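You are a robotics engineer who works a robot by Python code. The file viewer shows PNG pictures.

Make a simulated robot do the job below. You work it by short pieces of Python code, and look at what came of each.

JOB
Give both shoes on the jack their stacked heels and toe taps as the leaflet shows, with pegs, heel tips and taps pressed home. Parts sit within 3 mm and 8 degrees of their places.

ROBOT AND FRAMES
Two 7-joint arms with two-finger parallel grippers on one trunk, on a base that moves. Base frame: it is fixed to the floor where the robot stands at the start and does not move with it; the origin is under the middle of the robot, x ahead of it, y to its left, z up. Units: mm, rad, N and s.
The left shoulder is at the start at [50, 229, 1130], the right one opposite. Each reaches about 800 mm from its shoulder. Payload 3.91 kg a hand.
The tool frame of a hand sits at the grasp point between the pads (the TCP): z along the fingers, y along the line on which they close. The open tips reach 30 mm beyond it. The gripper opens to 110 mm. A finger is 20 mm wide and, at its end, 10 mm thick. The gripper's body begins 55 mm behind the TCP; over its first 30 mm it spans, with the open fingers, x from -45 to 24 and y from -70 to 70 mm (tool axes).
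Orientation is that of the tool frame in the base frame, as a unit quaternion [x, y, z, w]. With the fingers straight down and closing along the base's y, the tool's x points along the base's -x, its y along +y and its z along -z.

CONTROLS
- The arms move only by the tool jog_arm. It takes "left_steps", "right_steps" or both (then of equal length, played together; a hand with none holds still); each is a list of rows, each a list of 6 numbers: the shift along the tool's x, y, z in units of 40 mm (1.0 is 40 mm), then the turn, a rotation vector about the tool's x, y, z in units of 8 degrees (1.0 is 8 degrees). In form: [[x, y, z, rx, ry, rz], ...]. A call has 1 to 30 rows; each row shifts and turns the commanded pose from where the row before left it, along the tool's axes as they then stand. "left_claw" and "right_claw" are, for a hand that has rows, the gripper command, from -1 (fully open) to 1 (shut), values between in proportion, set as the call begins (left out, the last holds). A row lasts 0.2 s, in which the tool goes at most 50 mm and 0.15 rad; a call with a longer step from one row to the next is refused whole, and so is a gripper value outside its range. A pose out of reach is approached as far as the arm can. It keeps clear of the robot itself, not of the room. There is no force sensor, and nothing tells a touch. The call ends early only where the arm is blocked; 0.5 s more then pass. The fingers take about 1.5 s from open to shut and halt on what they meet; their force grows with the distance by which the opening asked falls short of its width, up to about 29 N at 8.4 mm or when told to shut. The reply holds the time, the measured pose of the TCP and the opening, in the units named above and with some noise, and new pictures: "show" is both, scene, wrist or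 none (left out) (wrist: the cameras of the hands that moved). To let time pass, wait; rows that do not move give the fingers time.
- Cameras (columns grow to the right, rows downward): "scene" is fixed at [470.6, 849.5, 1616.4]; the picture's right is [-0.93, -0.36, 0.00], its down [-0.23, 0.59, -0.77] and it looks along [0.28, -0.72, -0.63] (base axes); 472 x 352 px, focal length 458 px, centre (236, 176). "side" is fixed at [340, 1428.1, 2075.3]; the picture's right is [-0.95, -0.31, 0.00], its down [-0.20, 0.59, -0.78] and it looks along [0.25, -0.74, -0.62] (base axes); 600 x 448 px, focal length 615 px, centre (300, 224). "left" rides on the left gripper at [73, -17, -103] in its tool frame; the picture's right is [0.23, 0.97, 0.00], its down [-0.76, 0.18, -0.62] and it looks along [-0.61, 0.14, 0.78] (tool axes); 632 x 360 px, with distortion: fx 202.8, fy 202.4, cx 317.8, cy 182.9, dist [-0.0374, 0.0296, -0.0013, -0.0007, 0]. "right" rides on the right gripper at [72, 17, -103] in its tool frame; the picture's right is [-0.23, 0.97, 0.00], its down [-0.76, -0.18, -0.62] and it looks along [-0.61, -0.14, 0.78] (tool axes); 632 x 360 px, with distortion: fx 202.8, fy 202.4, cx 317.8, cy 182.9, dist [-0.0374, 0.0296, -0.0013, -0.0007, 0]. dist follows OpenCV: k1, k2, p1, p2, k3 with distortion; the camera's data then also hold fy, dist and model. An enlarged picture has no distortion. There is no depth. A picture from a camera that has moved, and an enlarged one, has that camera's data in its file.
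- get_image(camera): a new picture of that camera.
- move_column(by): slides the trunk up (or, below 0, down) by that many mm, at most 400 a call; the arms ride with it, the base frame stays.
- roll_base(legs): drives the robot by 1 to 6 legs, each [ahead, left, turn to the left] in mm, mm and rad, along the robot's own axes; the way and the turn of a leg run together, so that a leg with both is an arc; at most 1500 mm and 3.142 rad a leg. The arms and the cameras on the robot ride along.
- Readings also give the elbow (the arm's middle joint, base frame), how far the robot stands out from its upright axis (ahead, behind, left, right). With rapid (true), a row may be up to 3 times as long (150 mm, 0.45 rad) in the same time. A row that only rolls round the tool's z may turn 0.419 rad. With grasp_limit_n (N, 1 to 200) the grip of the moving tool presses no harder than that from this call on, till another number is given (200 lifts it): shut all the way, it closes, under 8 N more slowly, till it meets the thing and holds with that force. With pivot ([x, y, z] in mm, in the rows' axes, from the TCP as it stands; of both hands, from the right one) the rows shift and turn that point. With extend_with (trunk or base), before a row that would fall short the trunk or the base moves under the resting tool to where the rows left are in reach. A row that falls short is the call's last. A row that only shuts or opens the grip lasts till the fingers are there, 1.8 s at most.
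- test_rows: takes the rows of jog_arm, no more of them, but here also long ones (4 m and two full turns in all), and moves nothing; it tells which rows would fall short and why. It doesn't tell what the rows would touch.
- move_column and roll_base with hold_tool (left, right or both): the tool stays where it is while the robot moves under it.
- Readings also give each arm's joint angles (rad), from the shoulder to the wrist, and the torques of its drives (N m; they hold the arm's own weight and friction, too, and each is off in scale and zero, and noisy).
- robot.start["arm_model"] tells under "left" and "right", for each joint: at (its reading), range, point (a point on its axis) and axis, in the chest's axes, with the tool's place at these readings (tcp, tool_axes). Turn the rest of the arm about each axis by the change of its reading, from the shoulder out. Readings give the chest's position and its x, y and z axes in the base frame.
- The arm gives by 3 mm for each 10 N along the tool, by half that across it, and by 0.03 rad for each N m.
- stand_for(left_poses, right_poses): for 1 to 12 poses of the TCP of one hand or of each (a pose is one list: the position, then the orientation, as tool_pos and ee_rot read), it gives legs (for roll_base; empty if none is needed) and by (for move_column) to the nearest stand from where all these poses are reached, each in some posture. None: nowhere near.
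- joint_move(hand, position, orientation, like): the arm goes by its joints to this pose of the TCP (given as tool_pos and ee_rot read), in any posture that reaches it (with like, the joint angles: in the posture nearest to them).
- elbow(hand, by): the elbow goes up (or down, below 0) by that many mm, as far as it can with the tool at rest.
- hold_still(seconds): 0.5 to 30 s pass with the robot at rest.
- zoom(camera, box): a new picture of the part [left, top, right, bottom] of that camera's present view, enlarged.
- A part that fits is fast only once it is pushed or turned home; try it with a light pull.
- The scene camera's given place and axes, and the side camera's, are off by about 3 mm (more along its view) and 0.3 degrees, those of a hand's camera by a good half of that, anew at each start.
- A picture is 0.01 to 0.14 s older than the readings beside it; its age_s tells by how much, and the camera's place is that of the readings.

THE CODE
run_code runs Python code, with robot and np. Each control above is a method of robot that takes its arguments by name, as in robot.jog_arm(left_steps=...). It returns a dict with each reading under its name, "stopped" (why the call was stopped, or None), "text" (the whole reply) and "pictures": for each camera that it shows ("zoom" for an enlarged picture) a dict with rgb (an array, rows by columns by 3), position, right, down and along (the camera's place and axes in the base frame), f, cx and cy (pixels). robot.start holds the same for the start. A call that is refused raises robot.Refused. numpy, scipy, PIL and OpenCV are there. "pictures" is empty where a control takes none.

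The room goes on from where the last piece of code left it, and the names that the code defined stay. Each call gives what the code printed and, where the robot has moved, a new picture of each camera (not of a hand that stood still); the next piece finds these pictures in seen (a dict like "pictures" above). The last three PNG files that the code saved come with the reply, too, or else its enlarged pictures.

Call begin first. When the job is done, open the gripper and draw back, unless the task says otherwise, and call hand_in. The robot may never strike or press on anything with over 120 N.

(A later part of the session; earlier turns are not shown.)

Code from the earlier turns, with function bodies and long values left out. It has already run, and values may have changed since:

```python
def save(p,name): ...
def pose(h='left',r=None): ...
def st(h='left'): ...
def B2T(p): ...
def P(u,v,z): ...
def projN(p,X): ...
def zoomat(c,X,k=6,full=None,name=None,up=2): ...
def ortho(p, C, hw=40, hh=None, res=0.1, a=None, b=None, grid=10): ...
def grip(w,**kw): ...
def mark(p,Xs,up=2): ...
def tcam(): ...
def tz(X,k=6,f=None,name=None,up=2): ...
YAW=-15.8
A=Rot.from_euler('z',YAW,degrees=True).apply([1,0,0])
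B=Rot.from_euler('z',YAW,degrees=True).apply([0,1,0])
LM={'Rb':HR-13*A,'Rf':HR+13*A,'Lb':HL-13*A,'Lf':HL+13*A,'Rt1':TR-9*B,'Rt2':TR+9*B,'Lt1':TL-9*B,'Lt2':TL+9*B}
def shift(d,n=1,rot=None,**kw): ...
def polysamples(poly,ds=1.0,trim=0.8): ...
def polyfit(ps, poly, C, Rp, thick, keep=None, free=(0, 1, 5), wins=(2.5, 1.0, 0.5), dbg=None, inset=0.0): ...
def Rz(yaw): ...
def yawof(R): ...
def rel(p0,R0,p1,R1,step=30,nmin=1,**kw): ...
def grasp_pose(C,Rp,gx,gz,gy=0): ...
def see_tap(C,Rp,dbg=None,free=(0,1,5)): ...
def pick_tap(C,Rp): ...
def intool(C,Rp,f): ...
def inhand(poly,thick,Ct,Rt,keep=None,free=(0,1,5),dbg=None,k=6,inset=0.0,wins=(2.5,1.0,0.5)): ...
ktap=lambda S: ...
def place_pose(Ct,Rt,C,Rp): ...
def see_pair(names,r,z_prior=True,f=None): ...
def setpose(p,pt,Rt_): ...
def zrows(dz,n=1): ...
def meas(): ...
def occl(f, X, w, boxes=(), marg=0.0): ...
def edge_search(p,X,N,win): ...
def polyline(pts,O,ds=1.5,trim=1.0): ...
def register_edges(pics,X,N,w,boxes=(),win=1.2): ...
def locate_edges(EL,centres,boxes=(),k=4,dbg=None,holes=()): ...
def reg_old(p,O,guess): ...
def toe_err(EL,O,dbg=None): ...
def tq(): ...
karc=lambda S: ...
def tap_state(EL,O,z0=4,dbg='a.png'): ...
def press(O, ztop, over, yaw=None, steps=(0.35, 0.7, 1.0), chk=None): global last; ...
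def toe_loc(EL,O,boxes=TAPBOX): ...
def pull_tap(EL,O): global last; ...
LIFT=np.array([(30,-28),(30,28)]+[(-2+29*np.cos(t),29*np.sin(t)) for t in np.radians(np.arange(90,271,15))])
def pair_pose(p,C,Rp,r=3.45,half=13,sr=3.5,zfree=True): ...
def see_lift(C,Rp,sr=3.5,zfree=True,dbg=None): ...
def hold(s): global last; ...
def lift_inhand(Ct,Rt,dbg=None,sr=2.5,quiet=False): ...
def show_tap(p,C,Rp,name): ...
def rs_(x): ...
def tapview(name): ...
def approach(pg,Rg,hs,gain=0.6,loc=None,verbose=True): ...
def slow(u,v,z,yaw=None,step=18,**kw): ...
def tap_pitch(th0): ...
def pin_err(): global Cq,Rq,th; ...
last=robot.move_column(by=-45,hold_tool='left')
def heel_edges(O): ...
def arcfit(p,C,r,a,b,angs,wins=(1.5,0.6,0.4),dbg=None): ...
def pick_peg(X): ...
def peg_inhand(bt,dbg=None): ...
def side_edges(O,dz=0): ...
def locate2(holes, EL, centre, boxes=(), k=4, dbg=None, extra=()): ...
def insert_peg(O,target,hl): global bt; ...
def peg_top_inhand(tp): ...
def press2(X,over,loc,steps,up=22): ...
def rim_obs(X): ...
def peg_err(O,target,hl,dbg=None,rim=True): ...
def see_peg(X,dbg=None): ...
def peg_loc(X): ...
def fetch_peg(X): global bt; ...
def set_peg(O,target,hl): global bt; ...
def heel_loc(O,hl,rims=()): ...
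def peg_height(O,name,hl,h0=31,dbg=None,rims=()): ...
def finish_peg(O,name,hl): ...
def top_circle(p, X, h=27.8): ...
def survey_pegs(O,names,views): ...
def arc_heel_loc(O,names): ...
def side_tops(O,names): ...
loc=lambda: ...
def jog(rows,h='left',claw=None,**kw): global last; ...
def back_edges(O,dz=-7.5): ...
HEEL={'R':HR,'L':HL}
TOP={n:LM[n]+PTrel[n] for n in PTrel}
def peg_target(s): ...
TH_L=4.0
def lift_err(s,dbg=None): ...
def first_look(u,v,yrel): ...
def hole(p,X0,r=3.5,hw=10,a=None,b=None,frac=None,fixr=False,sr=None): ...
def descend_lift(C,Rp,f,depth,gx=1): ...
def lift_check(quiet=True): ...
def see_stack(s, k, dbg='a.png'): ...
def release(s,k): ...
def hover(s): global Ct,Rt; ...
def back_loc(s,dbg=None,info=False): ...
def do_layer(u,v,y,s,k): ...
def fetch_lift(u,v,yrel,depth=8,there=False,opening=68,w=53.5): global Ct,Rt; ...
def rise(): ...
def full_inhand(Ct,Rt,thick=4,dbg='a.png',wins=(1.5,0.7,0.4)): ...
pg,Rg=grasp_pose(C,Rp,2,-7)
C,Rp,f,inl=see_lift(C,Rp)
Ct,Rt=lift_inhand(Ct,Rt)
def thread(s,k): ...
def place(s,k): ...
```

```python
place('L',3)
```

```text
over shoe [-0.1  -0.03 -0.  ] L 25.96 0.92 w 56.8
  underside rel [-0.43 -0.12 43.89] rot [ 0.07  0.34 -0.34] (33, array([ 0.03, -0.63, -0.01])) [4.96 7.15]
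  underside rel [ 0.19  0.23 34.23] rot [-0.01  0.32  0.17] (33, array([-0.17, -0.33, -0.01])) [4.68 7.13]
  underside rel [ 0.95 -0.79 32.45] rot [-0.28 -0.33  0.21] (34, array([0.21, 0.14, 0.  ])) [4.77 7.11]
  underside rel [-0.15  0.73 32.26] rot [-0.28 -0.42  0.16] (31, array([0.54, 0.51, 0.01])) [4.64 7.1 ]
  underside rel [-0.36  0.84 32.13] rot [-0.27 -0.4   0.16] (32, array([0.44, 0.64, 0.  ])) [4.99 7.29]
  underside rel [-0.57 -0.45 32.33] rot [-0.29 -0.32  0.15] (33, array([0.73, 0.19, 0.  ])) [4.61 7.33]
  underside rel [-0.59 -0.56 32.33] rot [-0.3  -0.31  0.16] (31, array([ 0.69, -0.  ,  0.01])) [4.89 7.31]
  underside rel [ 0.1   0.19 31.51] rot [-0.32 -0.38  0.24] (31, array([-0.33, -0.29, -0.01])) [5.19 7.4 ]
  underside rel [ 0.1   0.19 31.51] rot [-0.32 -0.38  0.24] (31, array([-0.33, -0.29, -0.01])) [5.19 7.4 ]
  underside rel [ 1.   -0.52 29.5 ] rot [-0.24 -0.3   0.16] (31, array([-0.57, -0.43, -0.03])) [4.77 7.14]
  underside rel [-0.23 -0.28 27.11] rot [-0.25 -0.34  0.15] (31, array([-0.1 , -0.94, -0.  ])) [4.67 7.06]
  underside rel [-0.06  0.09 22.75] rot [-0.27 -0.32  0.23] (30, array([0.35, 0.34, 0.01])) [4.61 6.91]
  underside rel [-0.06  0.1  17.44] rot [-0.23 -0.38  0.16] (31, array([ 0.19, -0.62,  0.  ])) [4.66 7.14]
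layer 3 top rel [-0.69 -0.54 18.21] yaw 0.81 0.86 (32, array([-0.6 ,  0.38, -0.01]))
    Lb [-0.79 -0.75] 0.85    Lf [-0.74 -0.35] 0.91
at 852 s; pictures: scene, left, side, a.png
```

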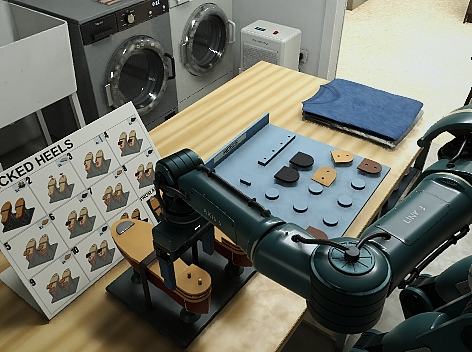

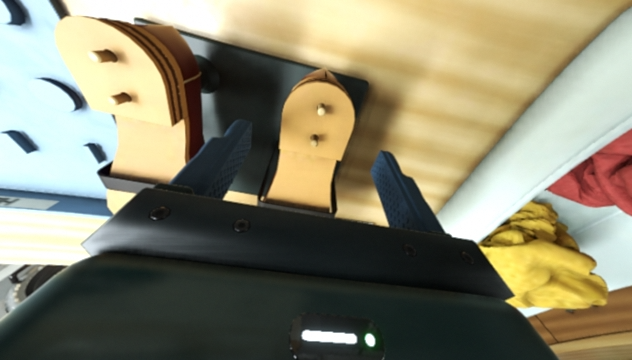

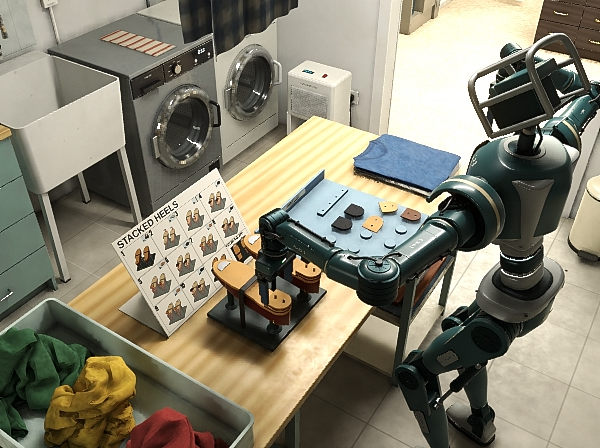

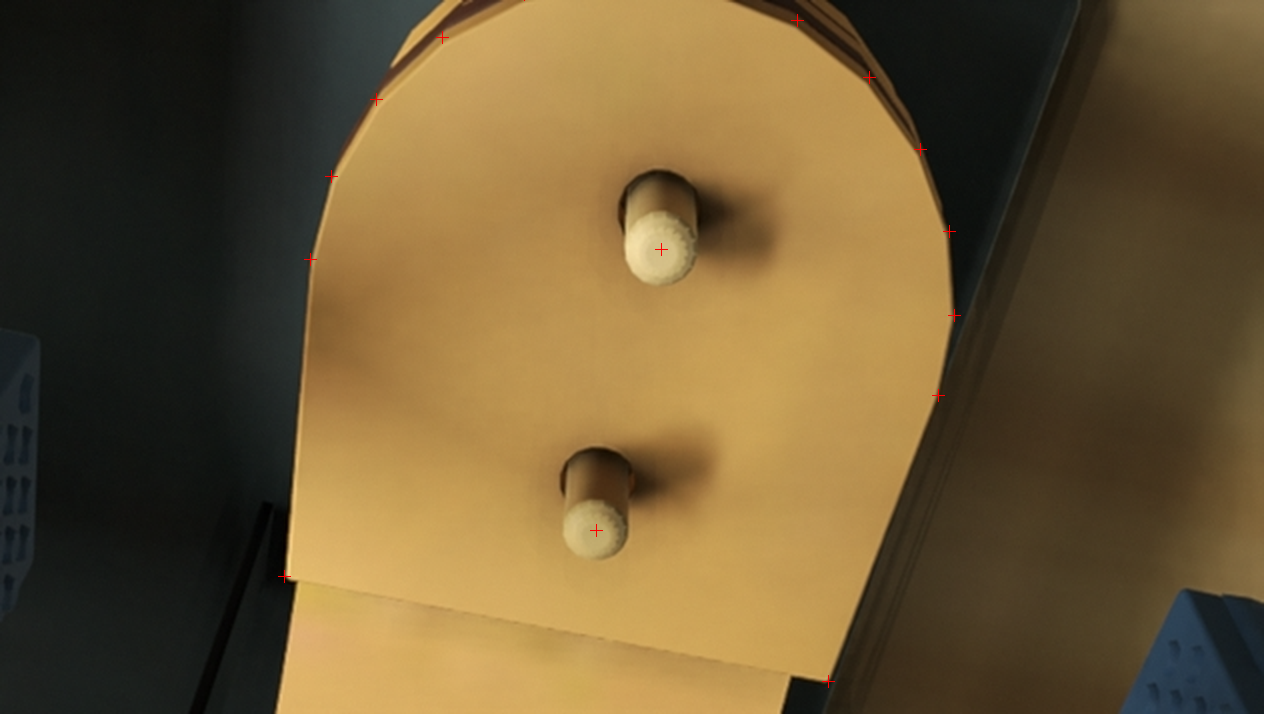

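```python
def do_layer(u,v,y,s,k):
    global Ct,Rt
    fetch_lift(u,v,y,depth=7,w=54); o='L' if s=='R' else 'R'; zoomat('scene',HEEL[o]+[0,0,10],8,None,'b.png')
    r=lift_check()
    if np.linalg.norm(r[0]-Ct)>0.4 or abs(r[2]-26)>0.25: print('MOVED'); full_inhand(r[0],r[1]); return False
    return place(s,k)
do_layer(538.5,236.1,1,'R',4)
```

```text
lift at [534.97 227.38 826.56] yaw 1.3
before grip [ 2.08 -0.57 20.19]
in hand [ 1.76 -0.81 19.76] [-0.04  0.06  0.02] 0.95 w 57.1
3 [ 0.01  0.02 -0.  ] L 26.07 w 57.1
10 [ 0.   -0.01  0.  ] L 26.00 w 57.1
14 [ 0.05 -0.01 -0.  ] L 26.03 w 57.1
14 [ 0.05 -0.03 -0.  ] L 26.01 w 57.1
Traceback (most recent call last):
  File "code117", line 3, in do_layer
    fetch_lift(u,v,y,depth=7,w=54); o='L' if s=='R' else 'R'; zoomat('scene',HEEL[o]+[0,0,10],8,None,'b.png')
    ~~~~~~~~~~^^^^^^^^^^^^^^^^^^^^
  File "code107", line 12, in fetch_lift
    Ct[1]=-0.6; Ct,Rt=lift_inhand(Ct,Rt); rise()
                                          ~~~~^^
  File "code107", line 15, in rise
    shift([0,0,dz],n=max(2,int(dz/7))); r=lift_check(); print(dz,r[0]-Ct,'L %.2f'%r[2],'w',last['left_grip_width'])
                                          ~~~~~~~~~~^^
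  File "code93", line 4, in lift_check
    if r is None: save(p,'a.png'); raise RuntimeError('lift not in hand, w=%s'%last['left_grip_width'])
                                   ^^^^^^^^^^^^^^^^^^^^^^^^^^^^^^^^^^^^^^^^^^^^^^^^^^^^^^^^^^^^^^^^^^^^
RuntimeError: lift not in hand, w=53.7
at 866 s; pictures: scene, left, side, a.png
```

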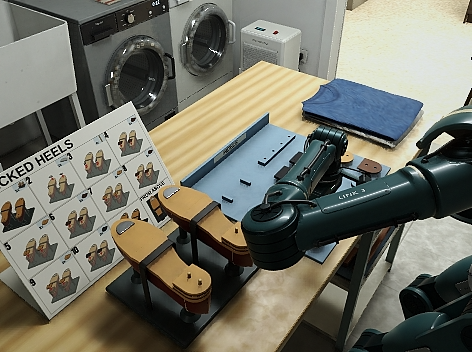

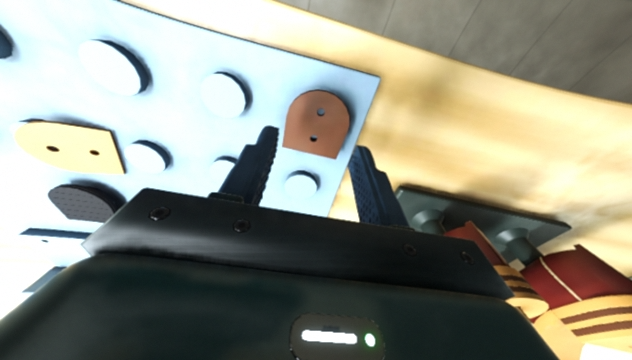

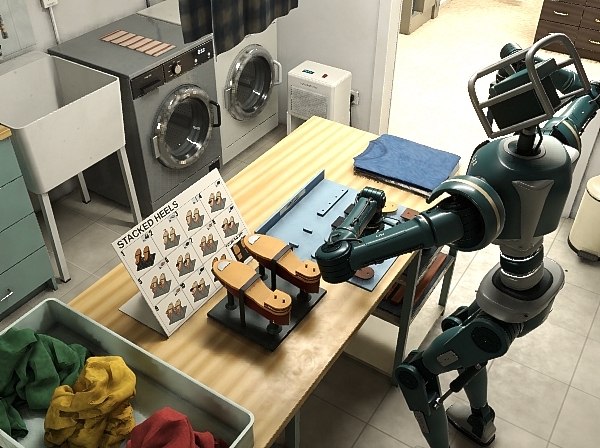

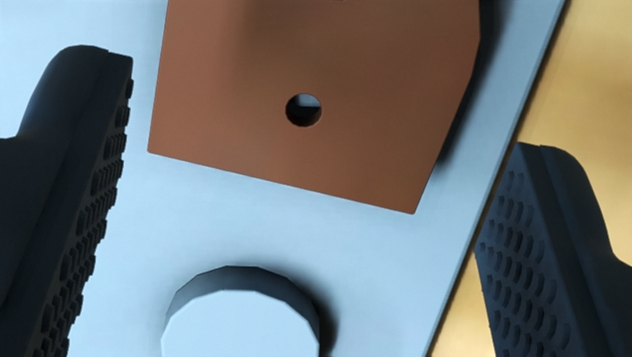

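```python
grip(68); st(); p=B2T(pose()[0]); print(p)
f=tcam(); pic=tz(P(533,230,826.6),3.5,f,'b.png'); save(ortho(pic,P(535,230,826.6),50,50,0.12),'a.png')
r=pair_pose(pic,P(533,230,826.6),Rz(-14),sr=10); print(B2T(r[0]),yawof(r[1])+15,r[2:])
C2,R2,e,inl=polyfit(pic,LIFT,r[0],r[1],4,free=(0,1,2,3,4,5),wins=(2.5,1.5,0.7,0.4),dbg='c.png'); print(B2T(C2),np.degrees((Rz(15)*R2).as_rotvec()),inl)
```

```text
left [578.6  82.  902.2] [0.119, 0.993, 0.001, -0.001] w 67.6 q [1.121, 1.011, -1.456, 2.274, 1.218, -1.522, 1.456] elb [598.0, 383.4, 1112.4] chest [199.4, 34.3, 1190.7]
[537.66 228.96 902.2 ]
[539.85 229.4  826.46] -0.45769308645291673 (np.float64(25.97924259068975), np.float64(0.8166666666666667))
[539.81 229.44 826.65] [-0.08  0.86 -0.32] 0.9417989417989417
at 867 s; pictures: scene, left, side, b.png, a.png, c.png
```

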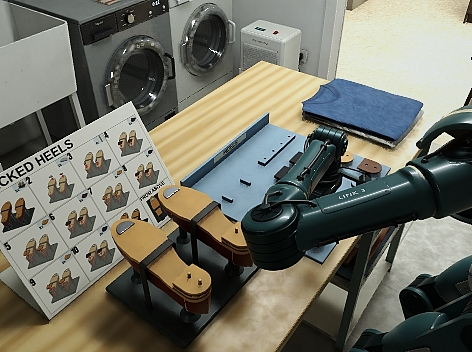

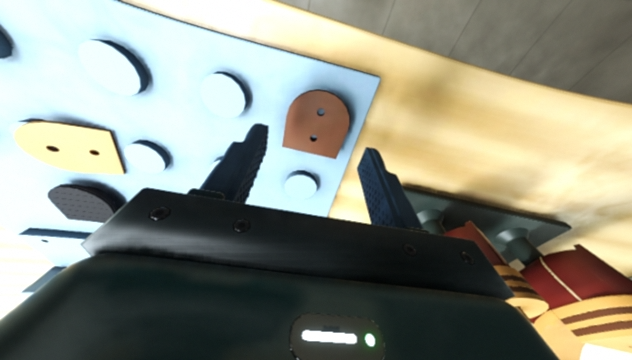

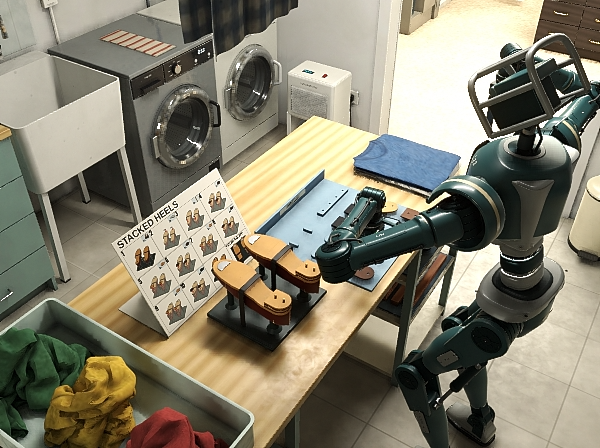

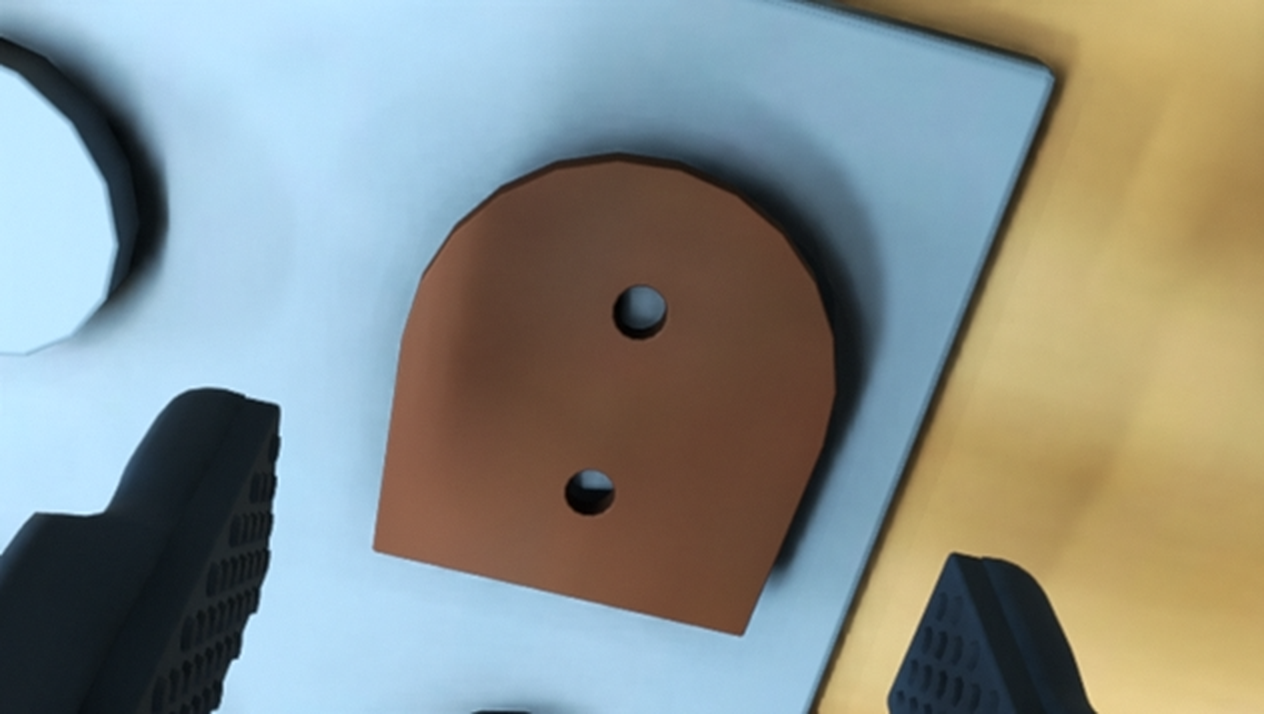

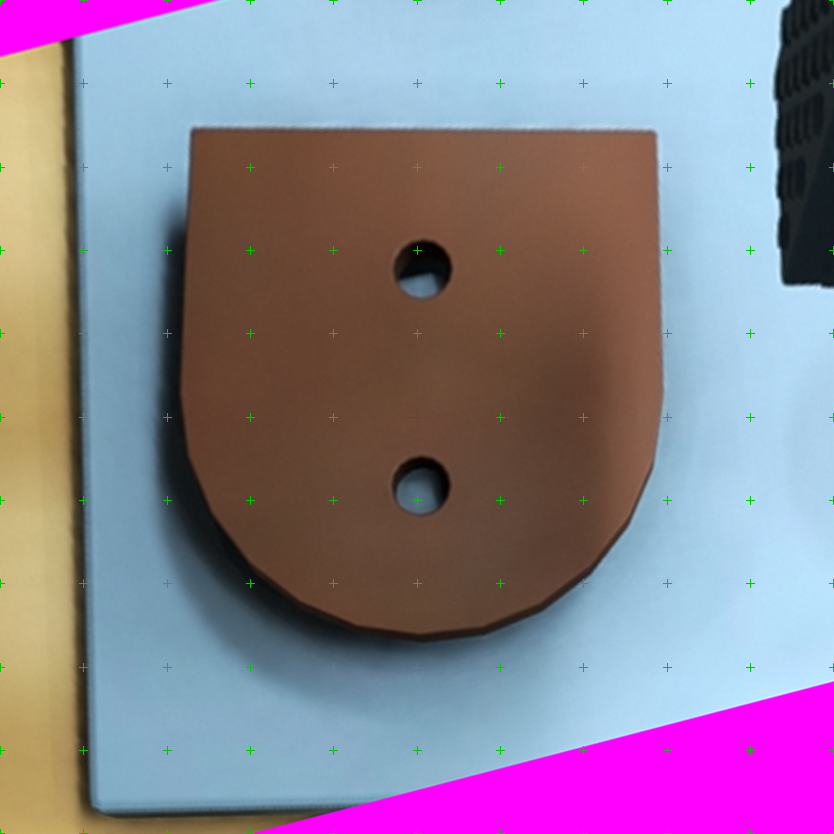

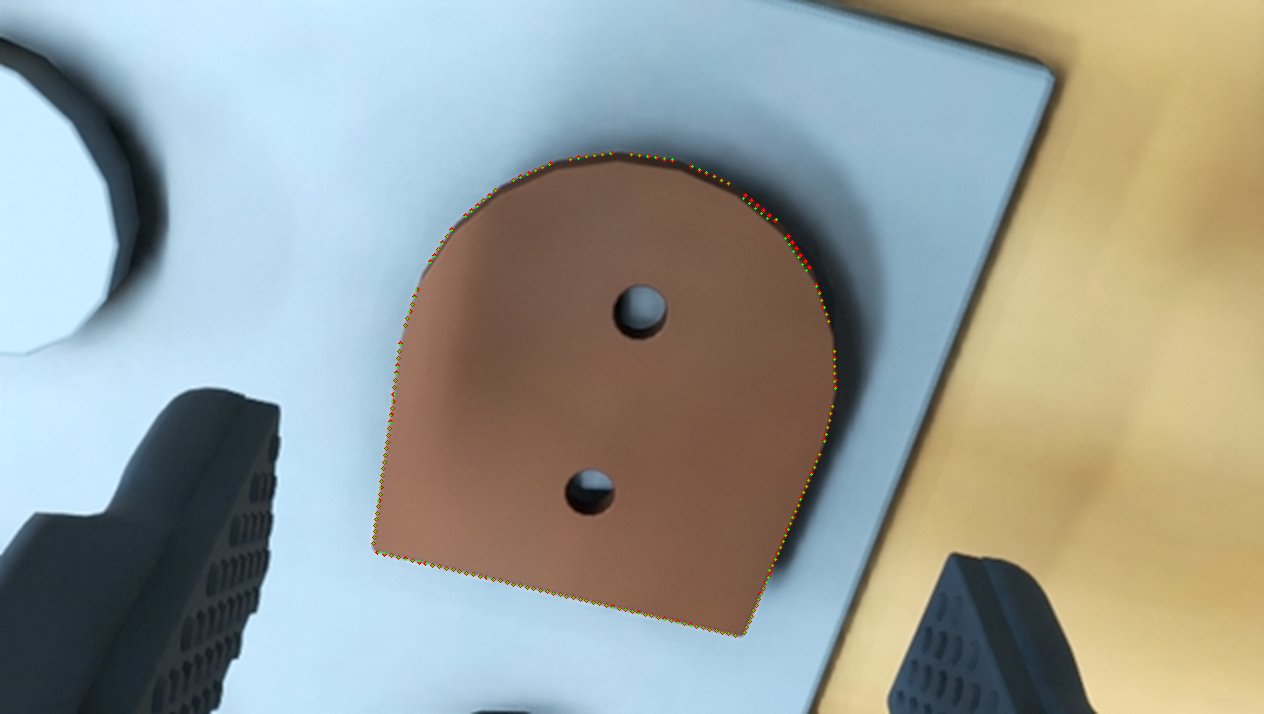

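```python
def rise(wait=4):
    shift([0,0,3],n=2); hold(wait); r=lift_check(); print(3,r[0]-Ct,'L %.2f'%r[2],'w',last['left_grip_width'])
    for dz in (12,25,35):
        shift([0,0,dz],n=max(2,int(dz/4))); r=lift_check(); print(dz,r[0]-Ct,'L %.2f'%r[2],'w',last['left_grip_width'],last['chest position'])
    p,R=pose(); rel(p,R,np.r_[p[:2],1012],R,step=8)
    r=lift_check(); print('up',r[0]-Ct,'L %.2f'%r[2],'w',last['left_grip_width'])
fetch_lift(539.8,229.4,0,depth=8,there=True,w=52); C2,R2=full_inhand(Ct,Rt)
```

```text
lift at [540.06 228.17 825.82] yaw -0.4
before grip [ 2.43 -1.05 20.06]
in hand [ 2.52 -0.76 20.23] [0.22 0.17 0.16] 0.95 w 56.5
3 [ 0.04  0.02 -0.  ] L 26.08 w 56.5
12 [ 0.03  0.   -0.  ] L 25.99 w 56.5 [199.4, 33.8, 1193.6]
25 [ 0.08 -0.01 -0.  ] L 26.03 w 56.5 [199.5, 33.7, 1193.4]
35 [ 0.04  0.   -0.  ] L 26.06 w 56.5 [199.5, 33.8, 1193.4]
up [ 0.08 -0.   -0.  ] L 25.99 w 56.5
full [ 2.62 -0.7  19.99] [0.5  0.98 0.1 ] 0.02 1.00
at 884 s; pictures: scene, left, side, a.png
```

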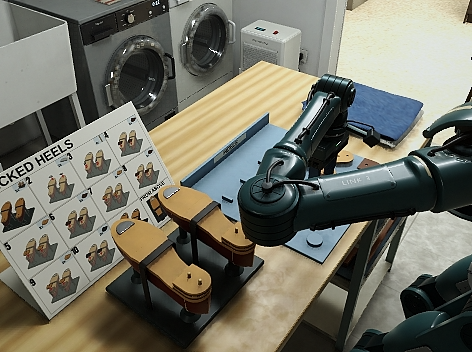

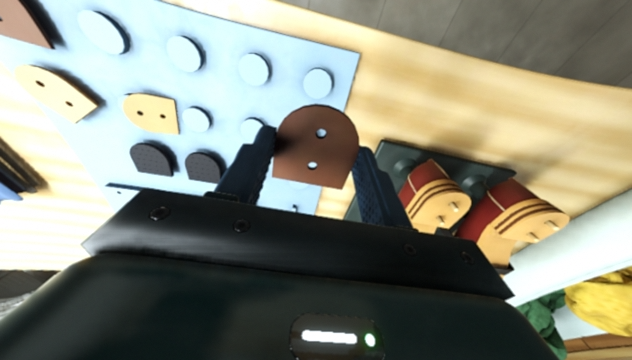

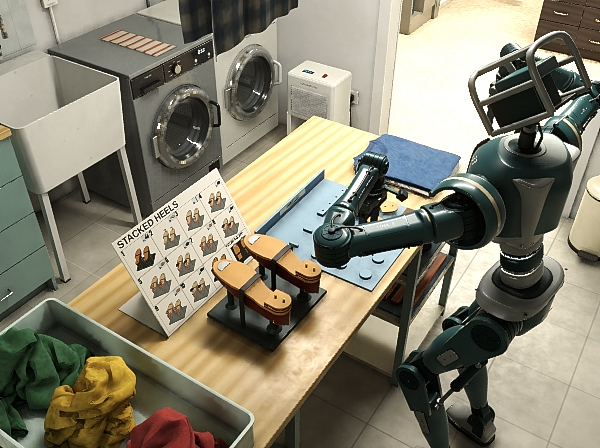

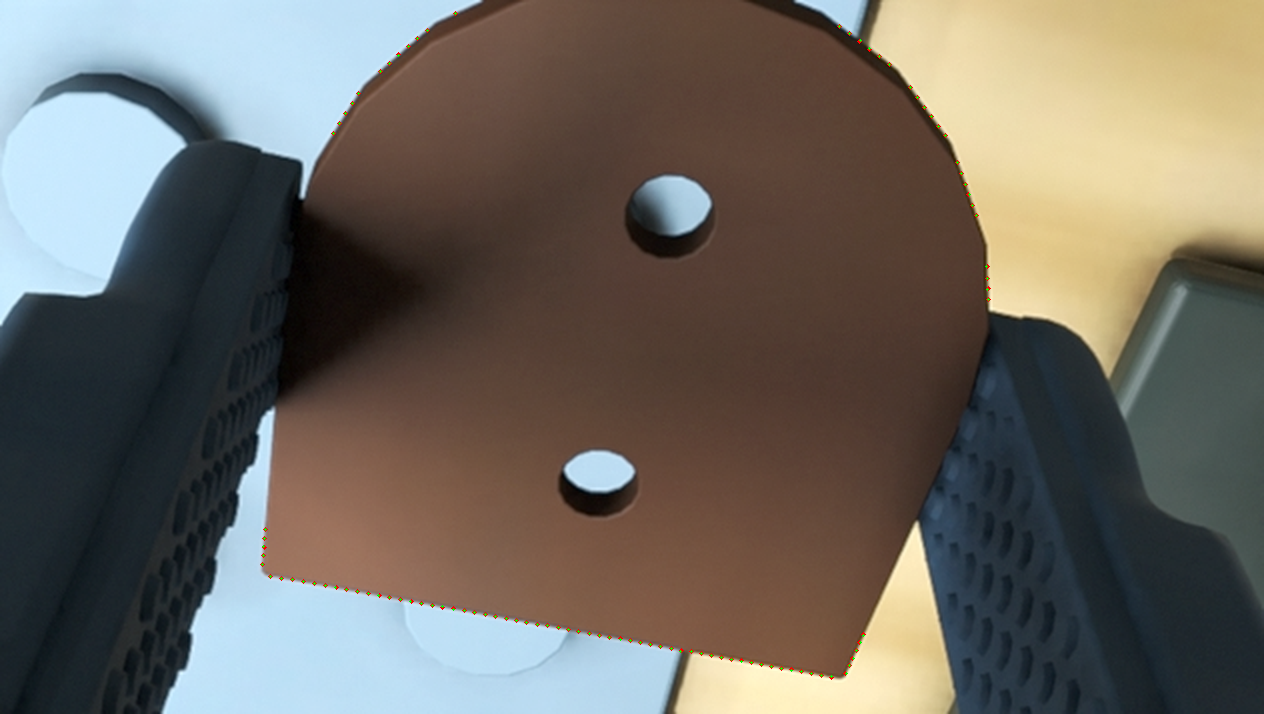

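```python
zoomat('scene',HEEL['L']+[0,0,10],8,None,'b.png'); place('R',4)
```

```text
over shoe [ 0.   -0.01 -0.  ] L 25.91 0.87 w 56.5
  underside rel [-0.55 -0.51 44.77] rot [-0.16 -0.21 -0.07] (35, array([-0.5 , -0.01, -0.  ])) [6.33 6.91]
  underside rel [-0.82 -0.19 33.87] rot [ 0.15  0.57 -0.11] (35, array([ 0.13, -0.67,  0.03])) [6.69 7.01]
  underside rel [ 0.86 -0.23 32.53] rot [0.32 0.1  0.33] (33, array([0.52, 0.87, 0.04])) [6.4  6.87]
  underside rel [ 1.1  -0.32 32.44] rot [0.32 0.09 0.37] (32, array([0.72, 0.6 , 0.04])) [6.65 6.98]
  underside rel [ 0.54  0.42 33.31] rot [0.34 0.08 0.5 ] (34, array([-0.88, -0.9 , -0.02])) [6.24 6.91]
  underside rel [-0.75  0.69 32.34] rot [0.29 0.04 0.41] (35, array([ 0.17, -0.51,  0.03])) [6.19 6.95]
  underside rel [-0.95 -0.12 33.45] rot [0.33 0.1  0.48] (34, array([-0.79,  1.17, -0.02])) [7.05 6.99]
  underside rel [ 0.6  -0.29 33.29] rot [0.35 0.11 0.4 ] (34, array([-0.62,  0.38, -0.03])) [7.21 7.05]
  underside rel [ 0.6  -0.3  33.29] rot [0.35 0.11 0.4 ] (33, array([-0.62,  0.38, -0.03])) [7.21 7.05]
  underside rel [ 1.43 -0.34 28.06] rot [0.41 0.06 0.35] (32, array([-0.6 ,  0.26,  0.01])) [6.17 6.54]
  underside rel [ 0.31  0.29 26.37] rot [ 0.31 -0.02  0.39] (34, array([-0.6 ,  0.99,  0.01])) [5.96 6.59]
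  underside rel [ 0.37 -0.65 21.67] rot [0.38 0.07 0.43] (34, array([-0.26, -0.49,  0.  ])) [6.42 6.78]
layer 4 top rel [-0.42  0.08 22.67] yaw -1.13 0.89 (31, array([-0.32, -0.31, -0.02]))
    Rb [-0.42  0.54] 1.00    Rf [-0.25 -0.05] 0.91
at 895 s; pictures: scene, left, side, b.png, a.png
```

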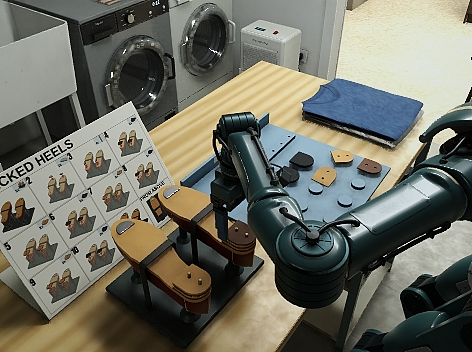

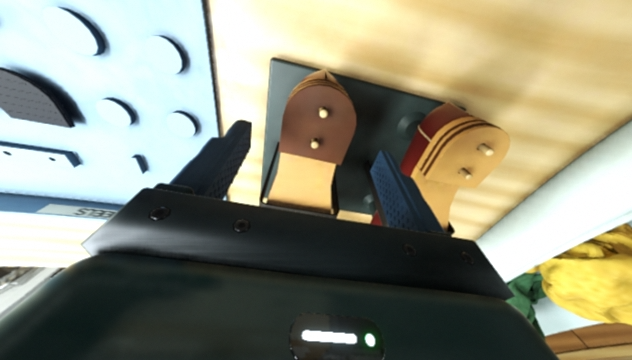

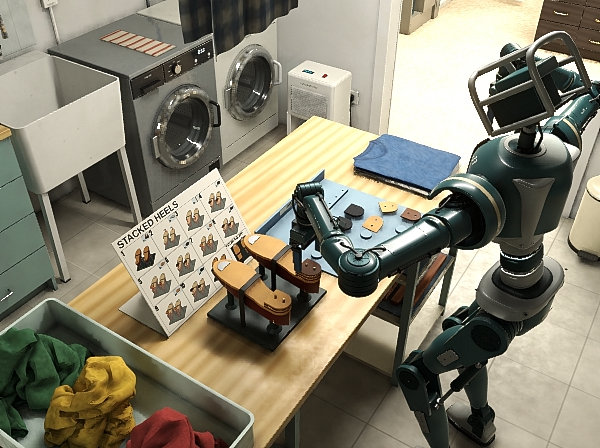

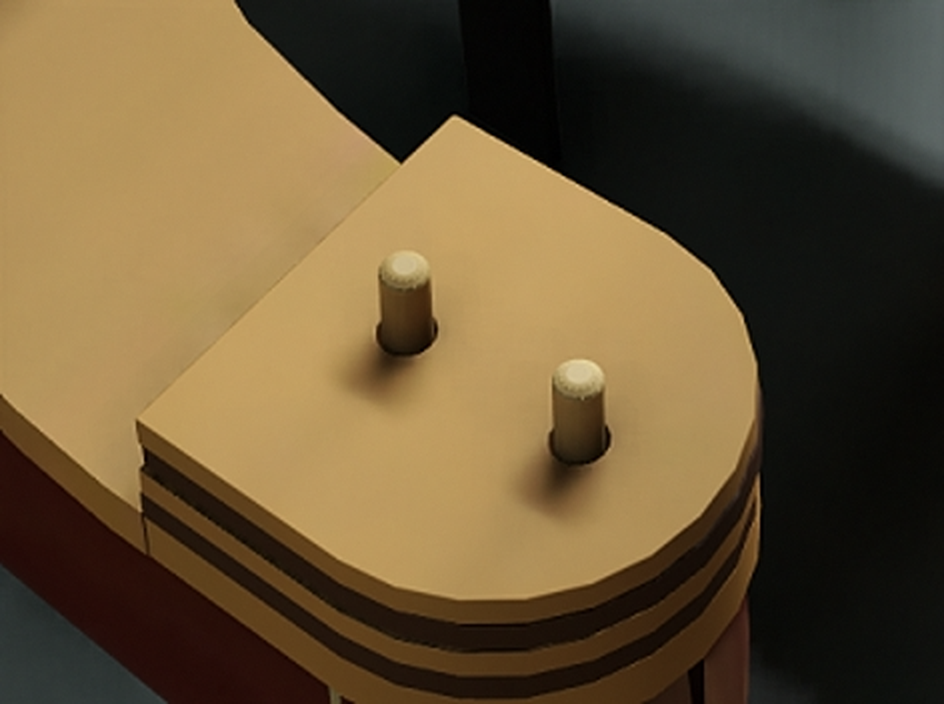

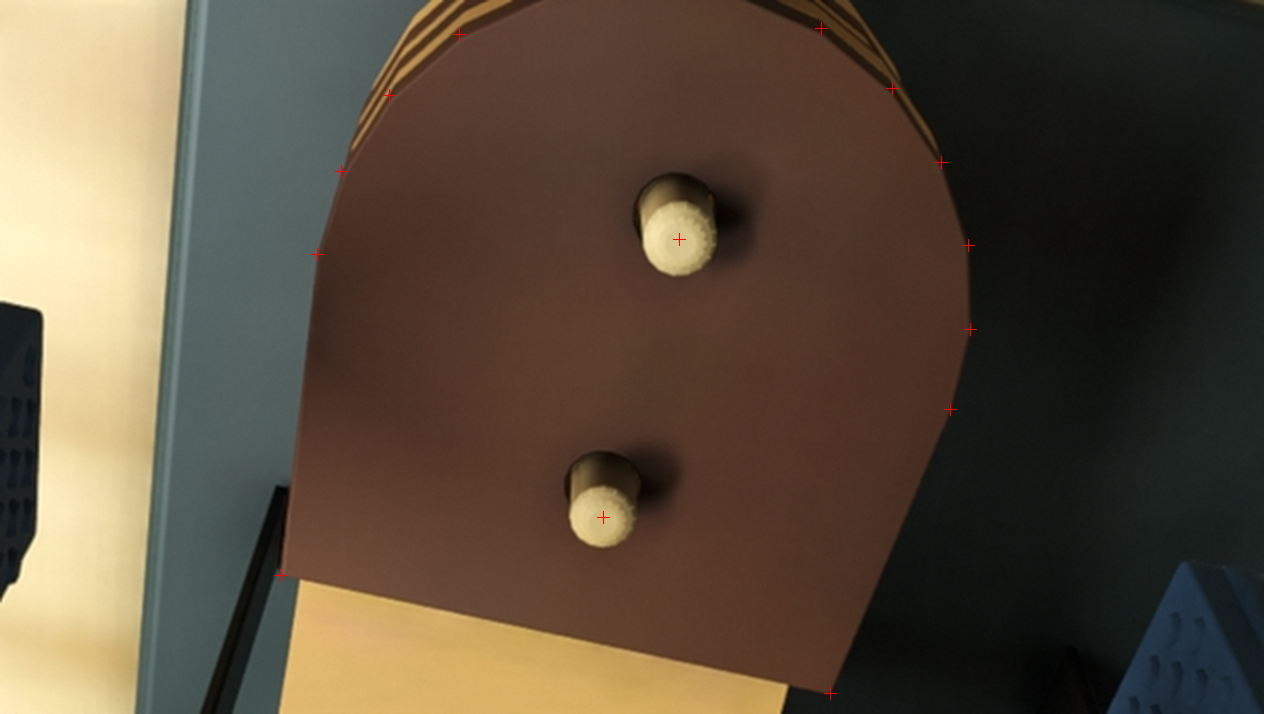

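```python
TH_L=4.5
def thread(s,k):
    d,rv=lift_err(s); zc=d[2]; t0=tq()
    zend=TH_L*k+(27.5-Ct[2]-TH_L)+1.2
    zs=[z for z in [28.4,26.0]+list(np.arange(22,0,-5.0)) if z>zend+1.5]+[zend]
    for i,zt in enumerate(zs):
        lat=[0,0] if i<1 else [-0.4*d[0],-0.4*d[1]]
        if i>=1 and d[2]<zc: zc=zc+0.6*(d[2]-zc)
        shift([lat[0],lat[1],zt-zc],n=2); zc=zt; d,rv=lift_err(s); dq=tq()-t0
        if d[2]-zt>1.8 or dq[2]<-1.3: print('BLOCKED',dq); return False
    return True
def see_stack(s,k,dbg='a.png'):
    O=HEEL[s]; p,R,info=back_loc(s,None,True); pic=setpose(tz(O+[0,0,4*k+8],4.2),p,R)
    C,Rp,e,inl=polyfit(pic,LIFT,O+[0,0,TH_L*(k+1)],Rz(YAW),0,keep=None,free=(0,1,2,5),wins=(0.9,0.5,0.3))
    d=C-O; print('layer',k,'top rel',np.array([d@A,d@B,d[2]]),'yaw %.2f'%(yawof(Rp)-YAW),'%.2f'%inl,info)
    marks=[C+Rp.apply([x,y,0]) for x,y in LIFT]
    pic6=setpose(tz(O+[0,0,26],6),p,R)
    for n in (s+'b',s+'f'):
        t=arcfit(pic6,TOP[n],3.0,A,B,np.arange(-80,81,5),wins=(1.0,0.4,0.3))
        if t and t[1]>0.75: TOP[n]=t[0]; dd=t[0]-LM[n]; print('   ',n,np.array([dd@A,dd@B]),'%.2f'%t[1],end='')
        marks.append(TOP[n])
    print(); save(mark(pic,marks),dbg); return d
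fetch_lift(544,-99,1,depth=7.5,w=52); C2,R2=full_inhand(Ct,Rt,thick=4.5)
ps=zoomat('scene',HEEL['R']+[0,0,10],8,None,'b.png'); X=HEEL['R']+30*A+28*B; print([projN(ps,X+[0,0,z])*2 for z in (0,10,20,22.5)])
```

```text
lift at [ 542.8  -106.52  826.76] yaw 1.2
before grip [ 2.9  -0.45 19.56]
in hand [ 3.55 -0.81 19.26] [0.26 0.   0.21] 0.90 w 56.7
3 [0.01 0.   0.  ] L 25.99 w 56.7
12 [-0.01  0.    0.  ] L 25.97 w 56.7 [200.6, 33.7, 1195.9]
25 [ 0.03 -0.01 -0.  ] L 25.95 w 56.7 [200.4, 34.4, 1196.7]
35 [-0.02  0.    0.  ] L 25.91 w 56.7 [200.4, 34.4, 1196.7]
up [ 0.01 -0.01 -0.  ] L 25.88 w 56.7
full [ 3.23 -0.69 19.4 ] [0.16 1.15 0.37] 0.02 1.00
[array([154.8 , 429.25]), array([153.07, 375.31]), array([151.31, 320.64]), array([150.87, 306.85])]
at 918 s; pictures: scene, left, side, a.png, b.png
```

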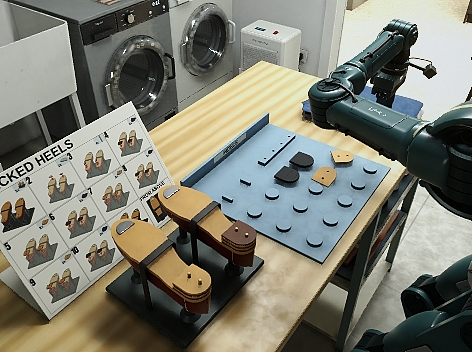

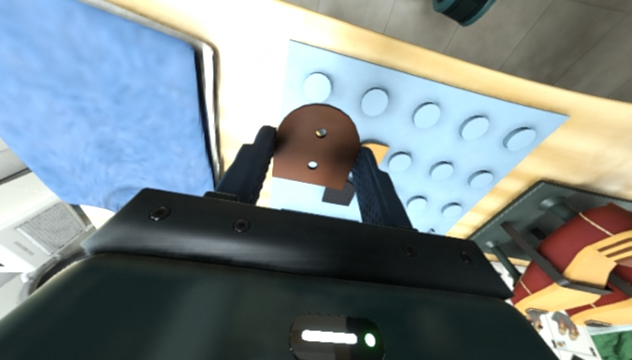

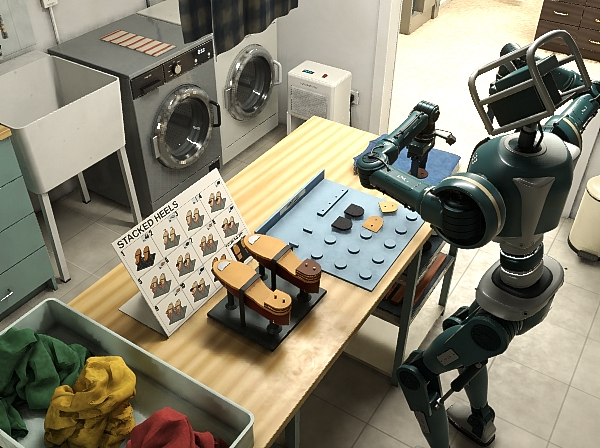

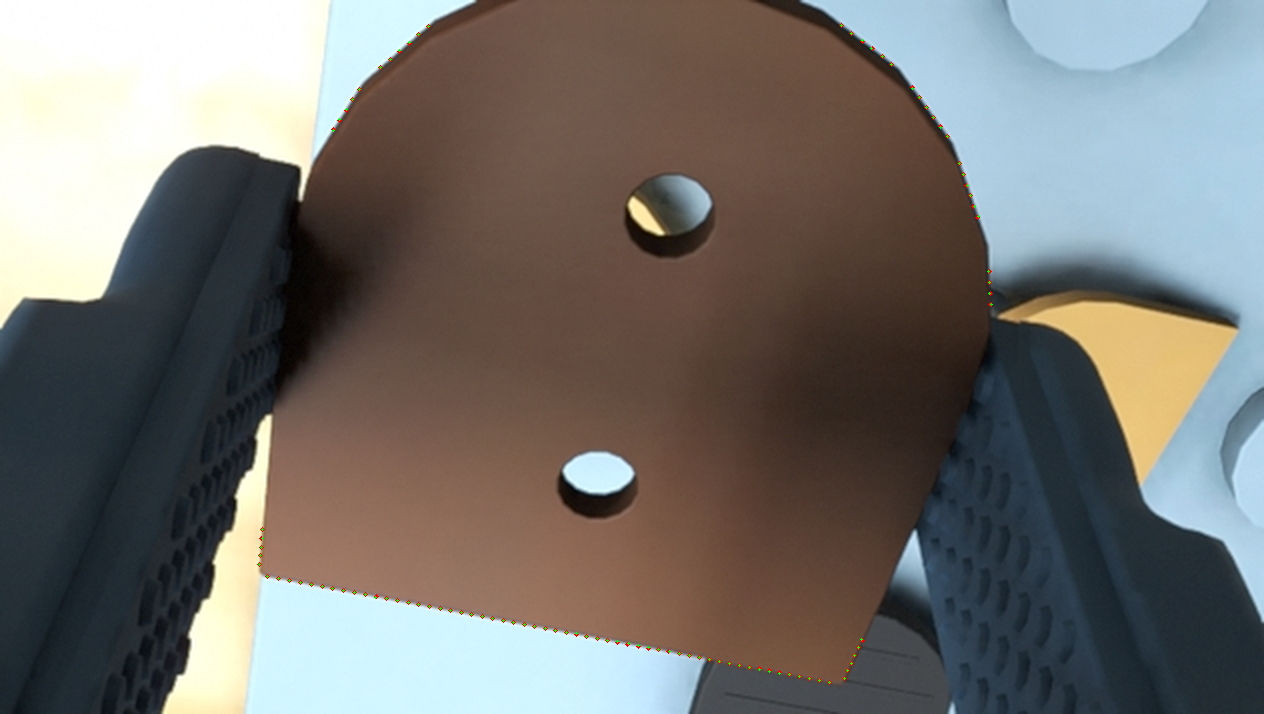

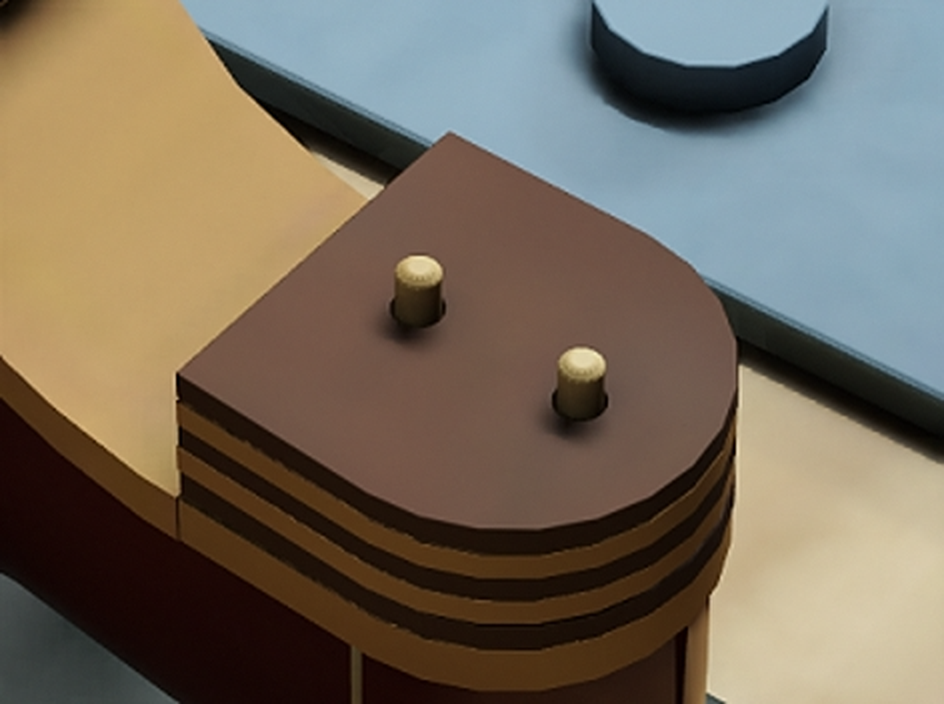

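```python
place('L',4)
```

```text
over shoe [-0.04 -0.04 -0.  ] L 25.84 0.85 w 56.7
  underside rel [ 1.08  0.48 45.11] rot [-0.01  0.29  0.01] (33, array([-0.12,  0.2 , -0.01])) [5.1  7.29]
  underside rel [-0.05 -0.12 35.25] rot [0.08 0.22 0.11] (31, array([-0.07, -0.01, -0.01])) [4.77 7.18]
  underside rel [ 0.04  0.01 31.1 ] rot [-0.11 -0.01  0.02] (33, array([-0.16, -0.37, -0.01])) [5.56 7.37]
  underside rel [ 0.05  0.01 31.1 ] rot [-0.11 -0.01  0.02] (33, array([-0.16, -0.37, -0.02])) [5.56 7.37]
  underside rel [ 0.84 -0.7  29.63] rot [-0.09 -0.08  0.07] (33, array([ 0.38, -0.19,  0.  ])) [4.23 6.69]
  underside rel [ 0.75 -0.46 25.33] rot [-0.13 -0.07  0.03] (31, array([-0.07, -0.58, -0.  ])) [4.91 7.2 ]
  underside rel [-0.41  0.28 23.39] rot [-0.11 -0.05  0.13] (32, array([ 0.16,  0.53, -0.  ])) [4.52 6.86]
layer 4 top rel [-0.37 -0.37 21.5 ] yaw 0.43 0.93 (33, array([-0.1 , -0.08, -0.02]))
    Lb [-0.85 -0.83] 1.00    Lf [-0.9  -0.45] 0.94
at 932 s; pictures: scene, left, side, a.png
```

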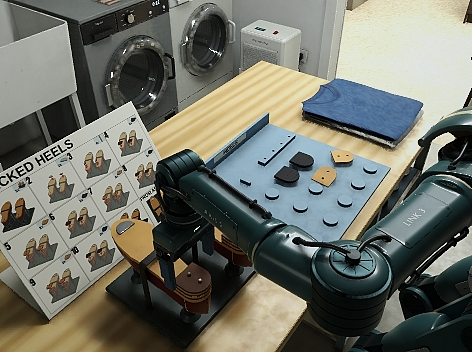

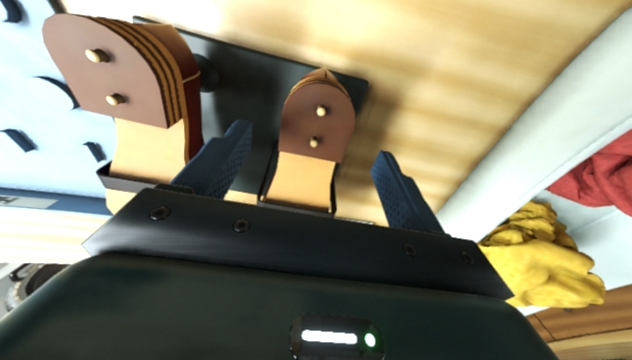

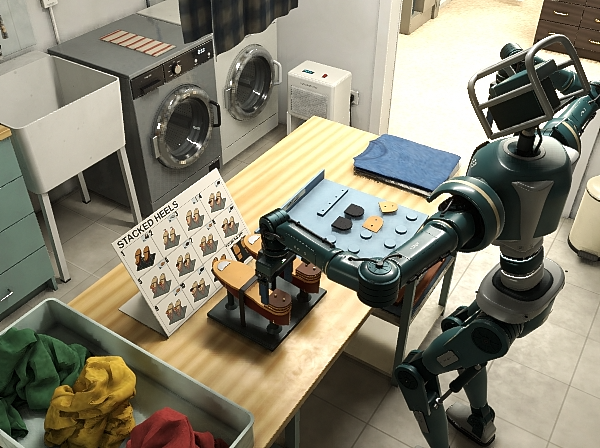

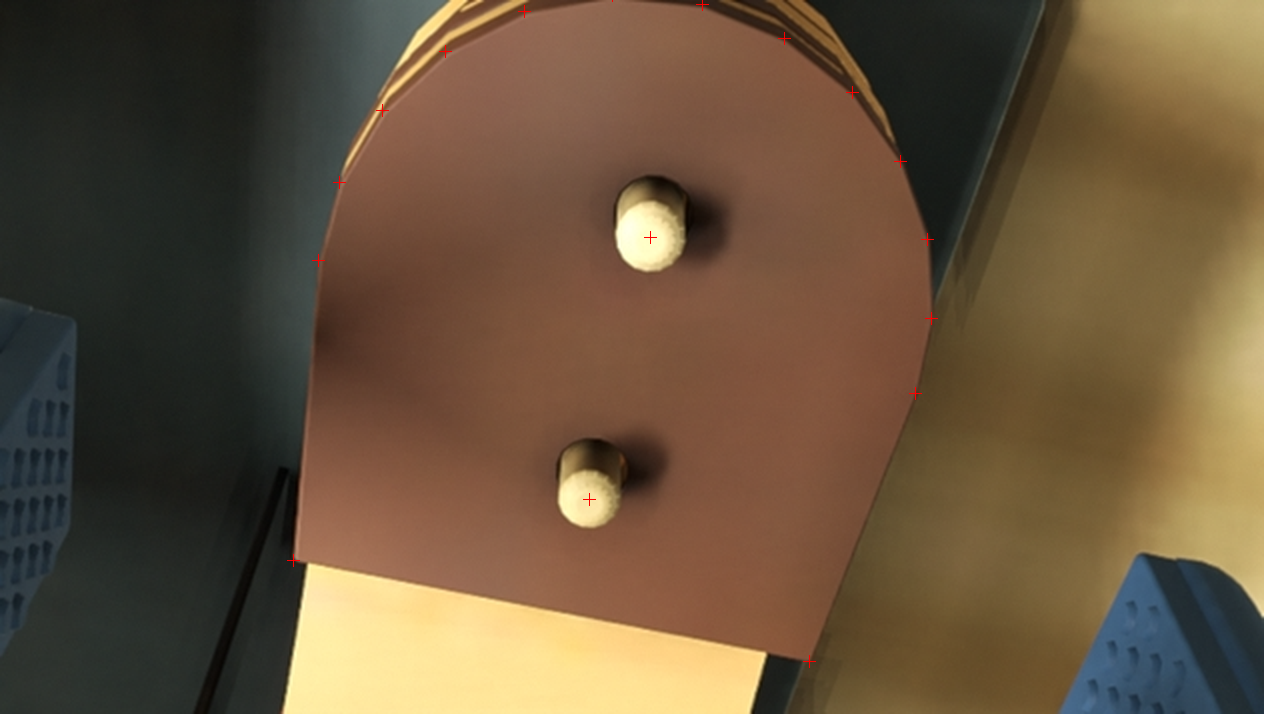

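```python
fetch_lift(627,-100,41,depth=6.3,w=52); C2,R2=full_inhand(Ct,Rt,thick=4.5); zoomat('scene',HEEL['L']+[0,0,10],8,None,'b.png');
```

```text
lift at [ 626.69 -107.99  825.76] yaw 41.1
before grip [ 2.62 -1.31 20.46]
in hand [ 2.46 -0.78 20.48] [0.12 0.32 0.25] 1.00 w 56.9
3 [-0.   -0.01  0.  ] L 26.00 w 56.9
12 [-0.01 -0.01  0.  ] L 25.99 w 56.9 [200.7, 34.4, 1191.1]
25 [ 0.01 -0.02 -0.  ] L 25.97 w 56.9 [200.6, 34.3, 1191.1]
35 [ 0.02 -0.02 -0.  ] L 26.00 w 56.9 [200.6, 34.3, 1191.1]
up [ 0.02 -0.02 -0.  ] L 26.03 w 56.9
full [ 2.23 -0.71 20.37] [-0.14  1.47  0.32] 0.02 0.97
at 955 s; pictures: scene, left, side, a.png, b.png
```

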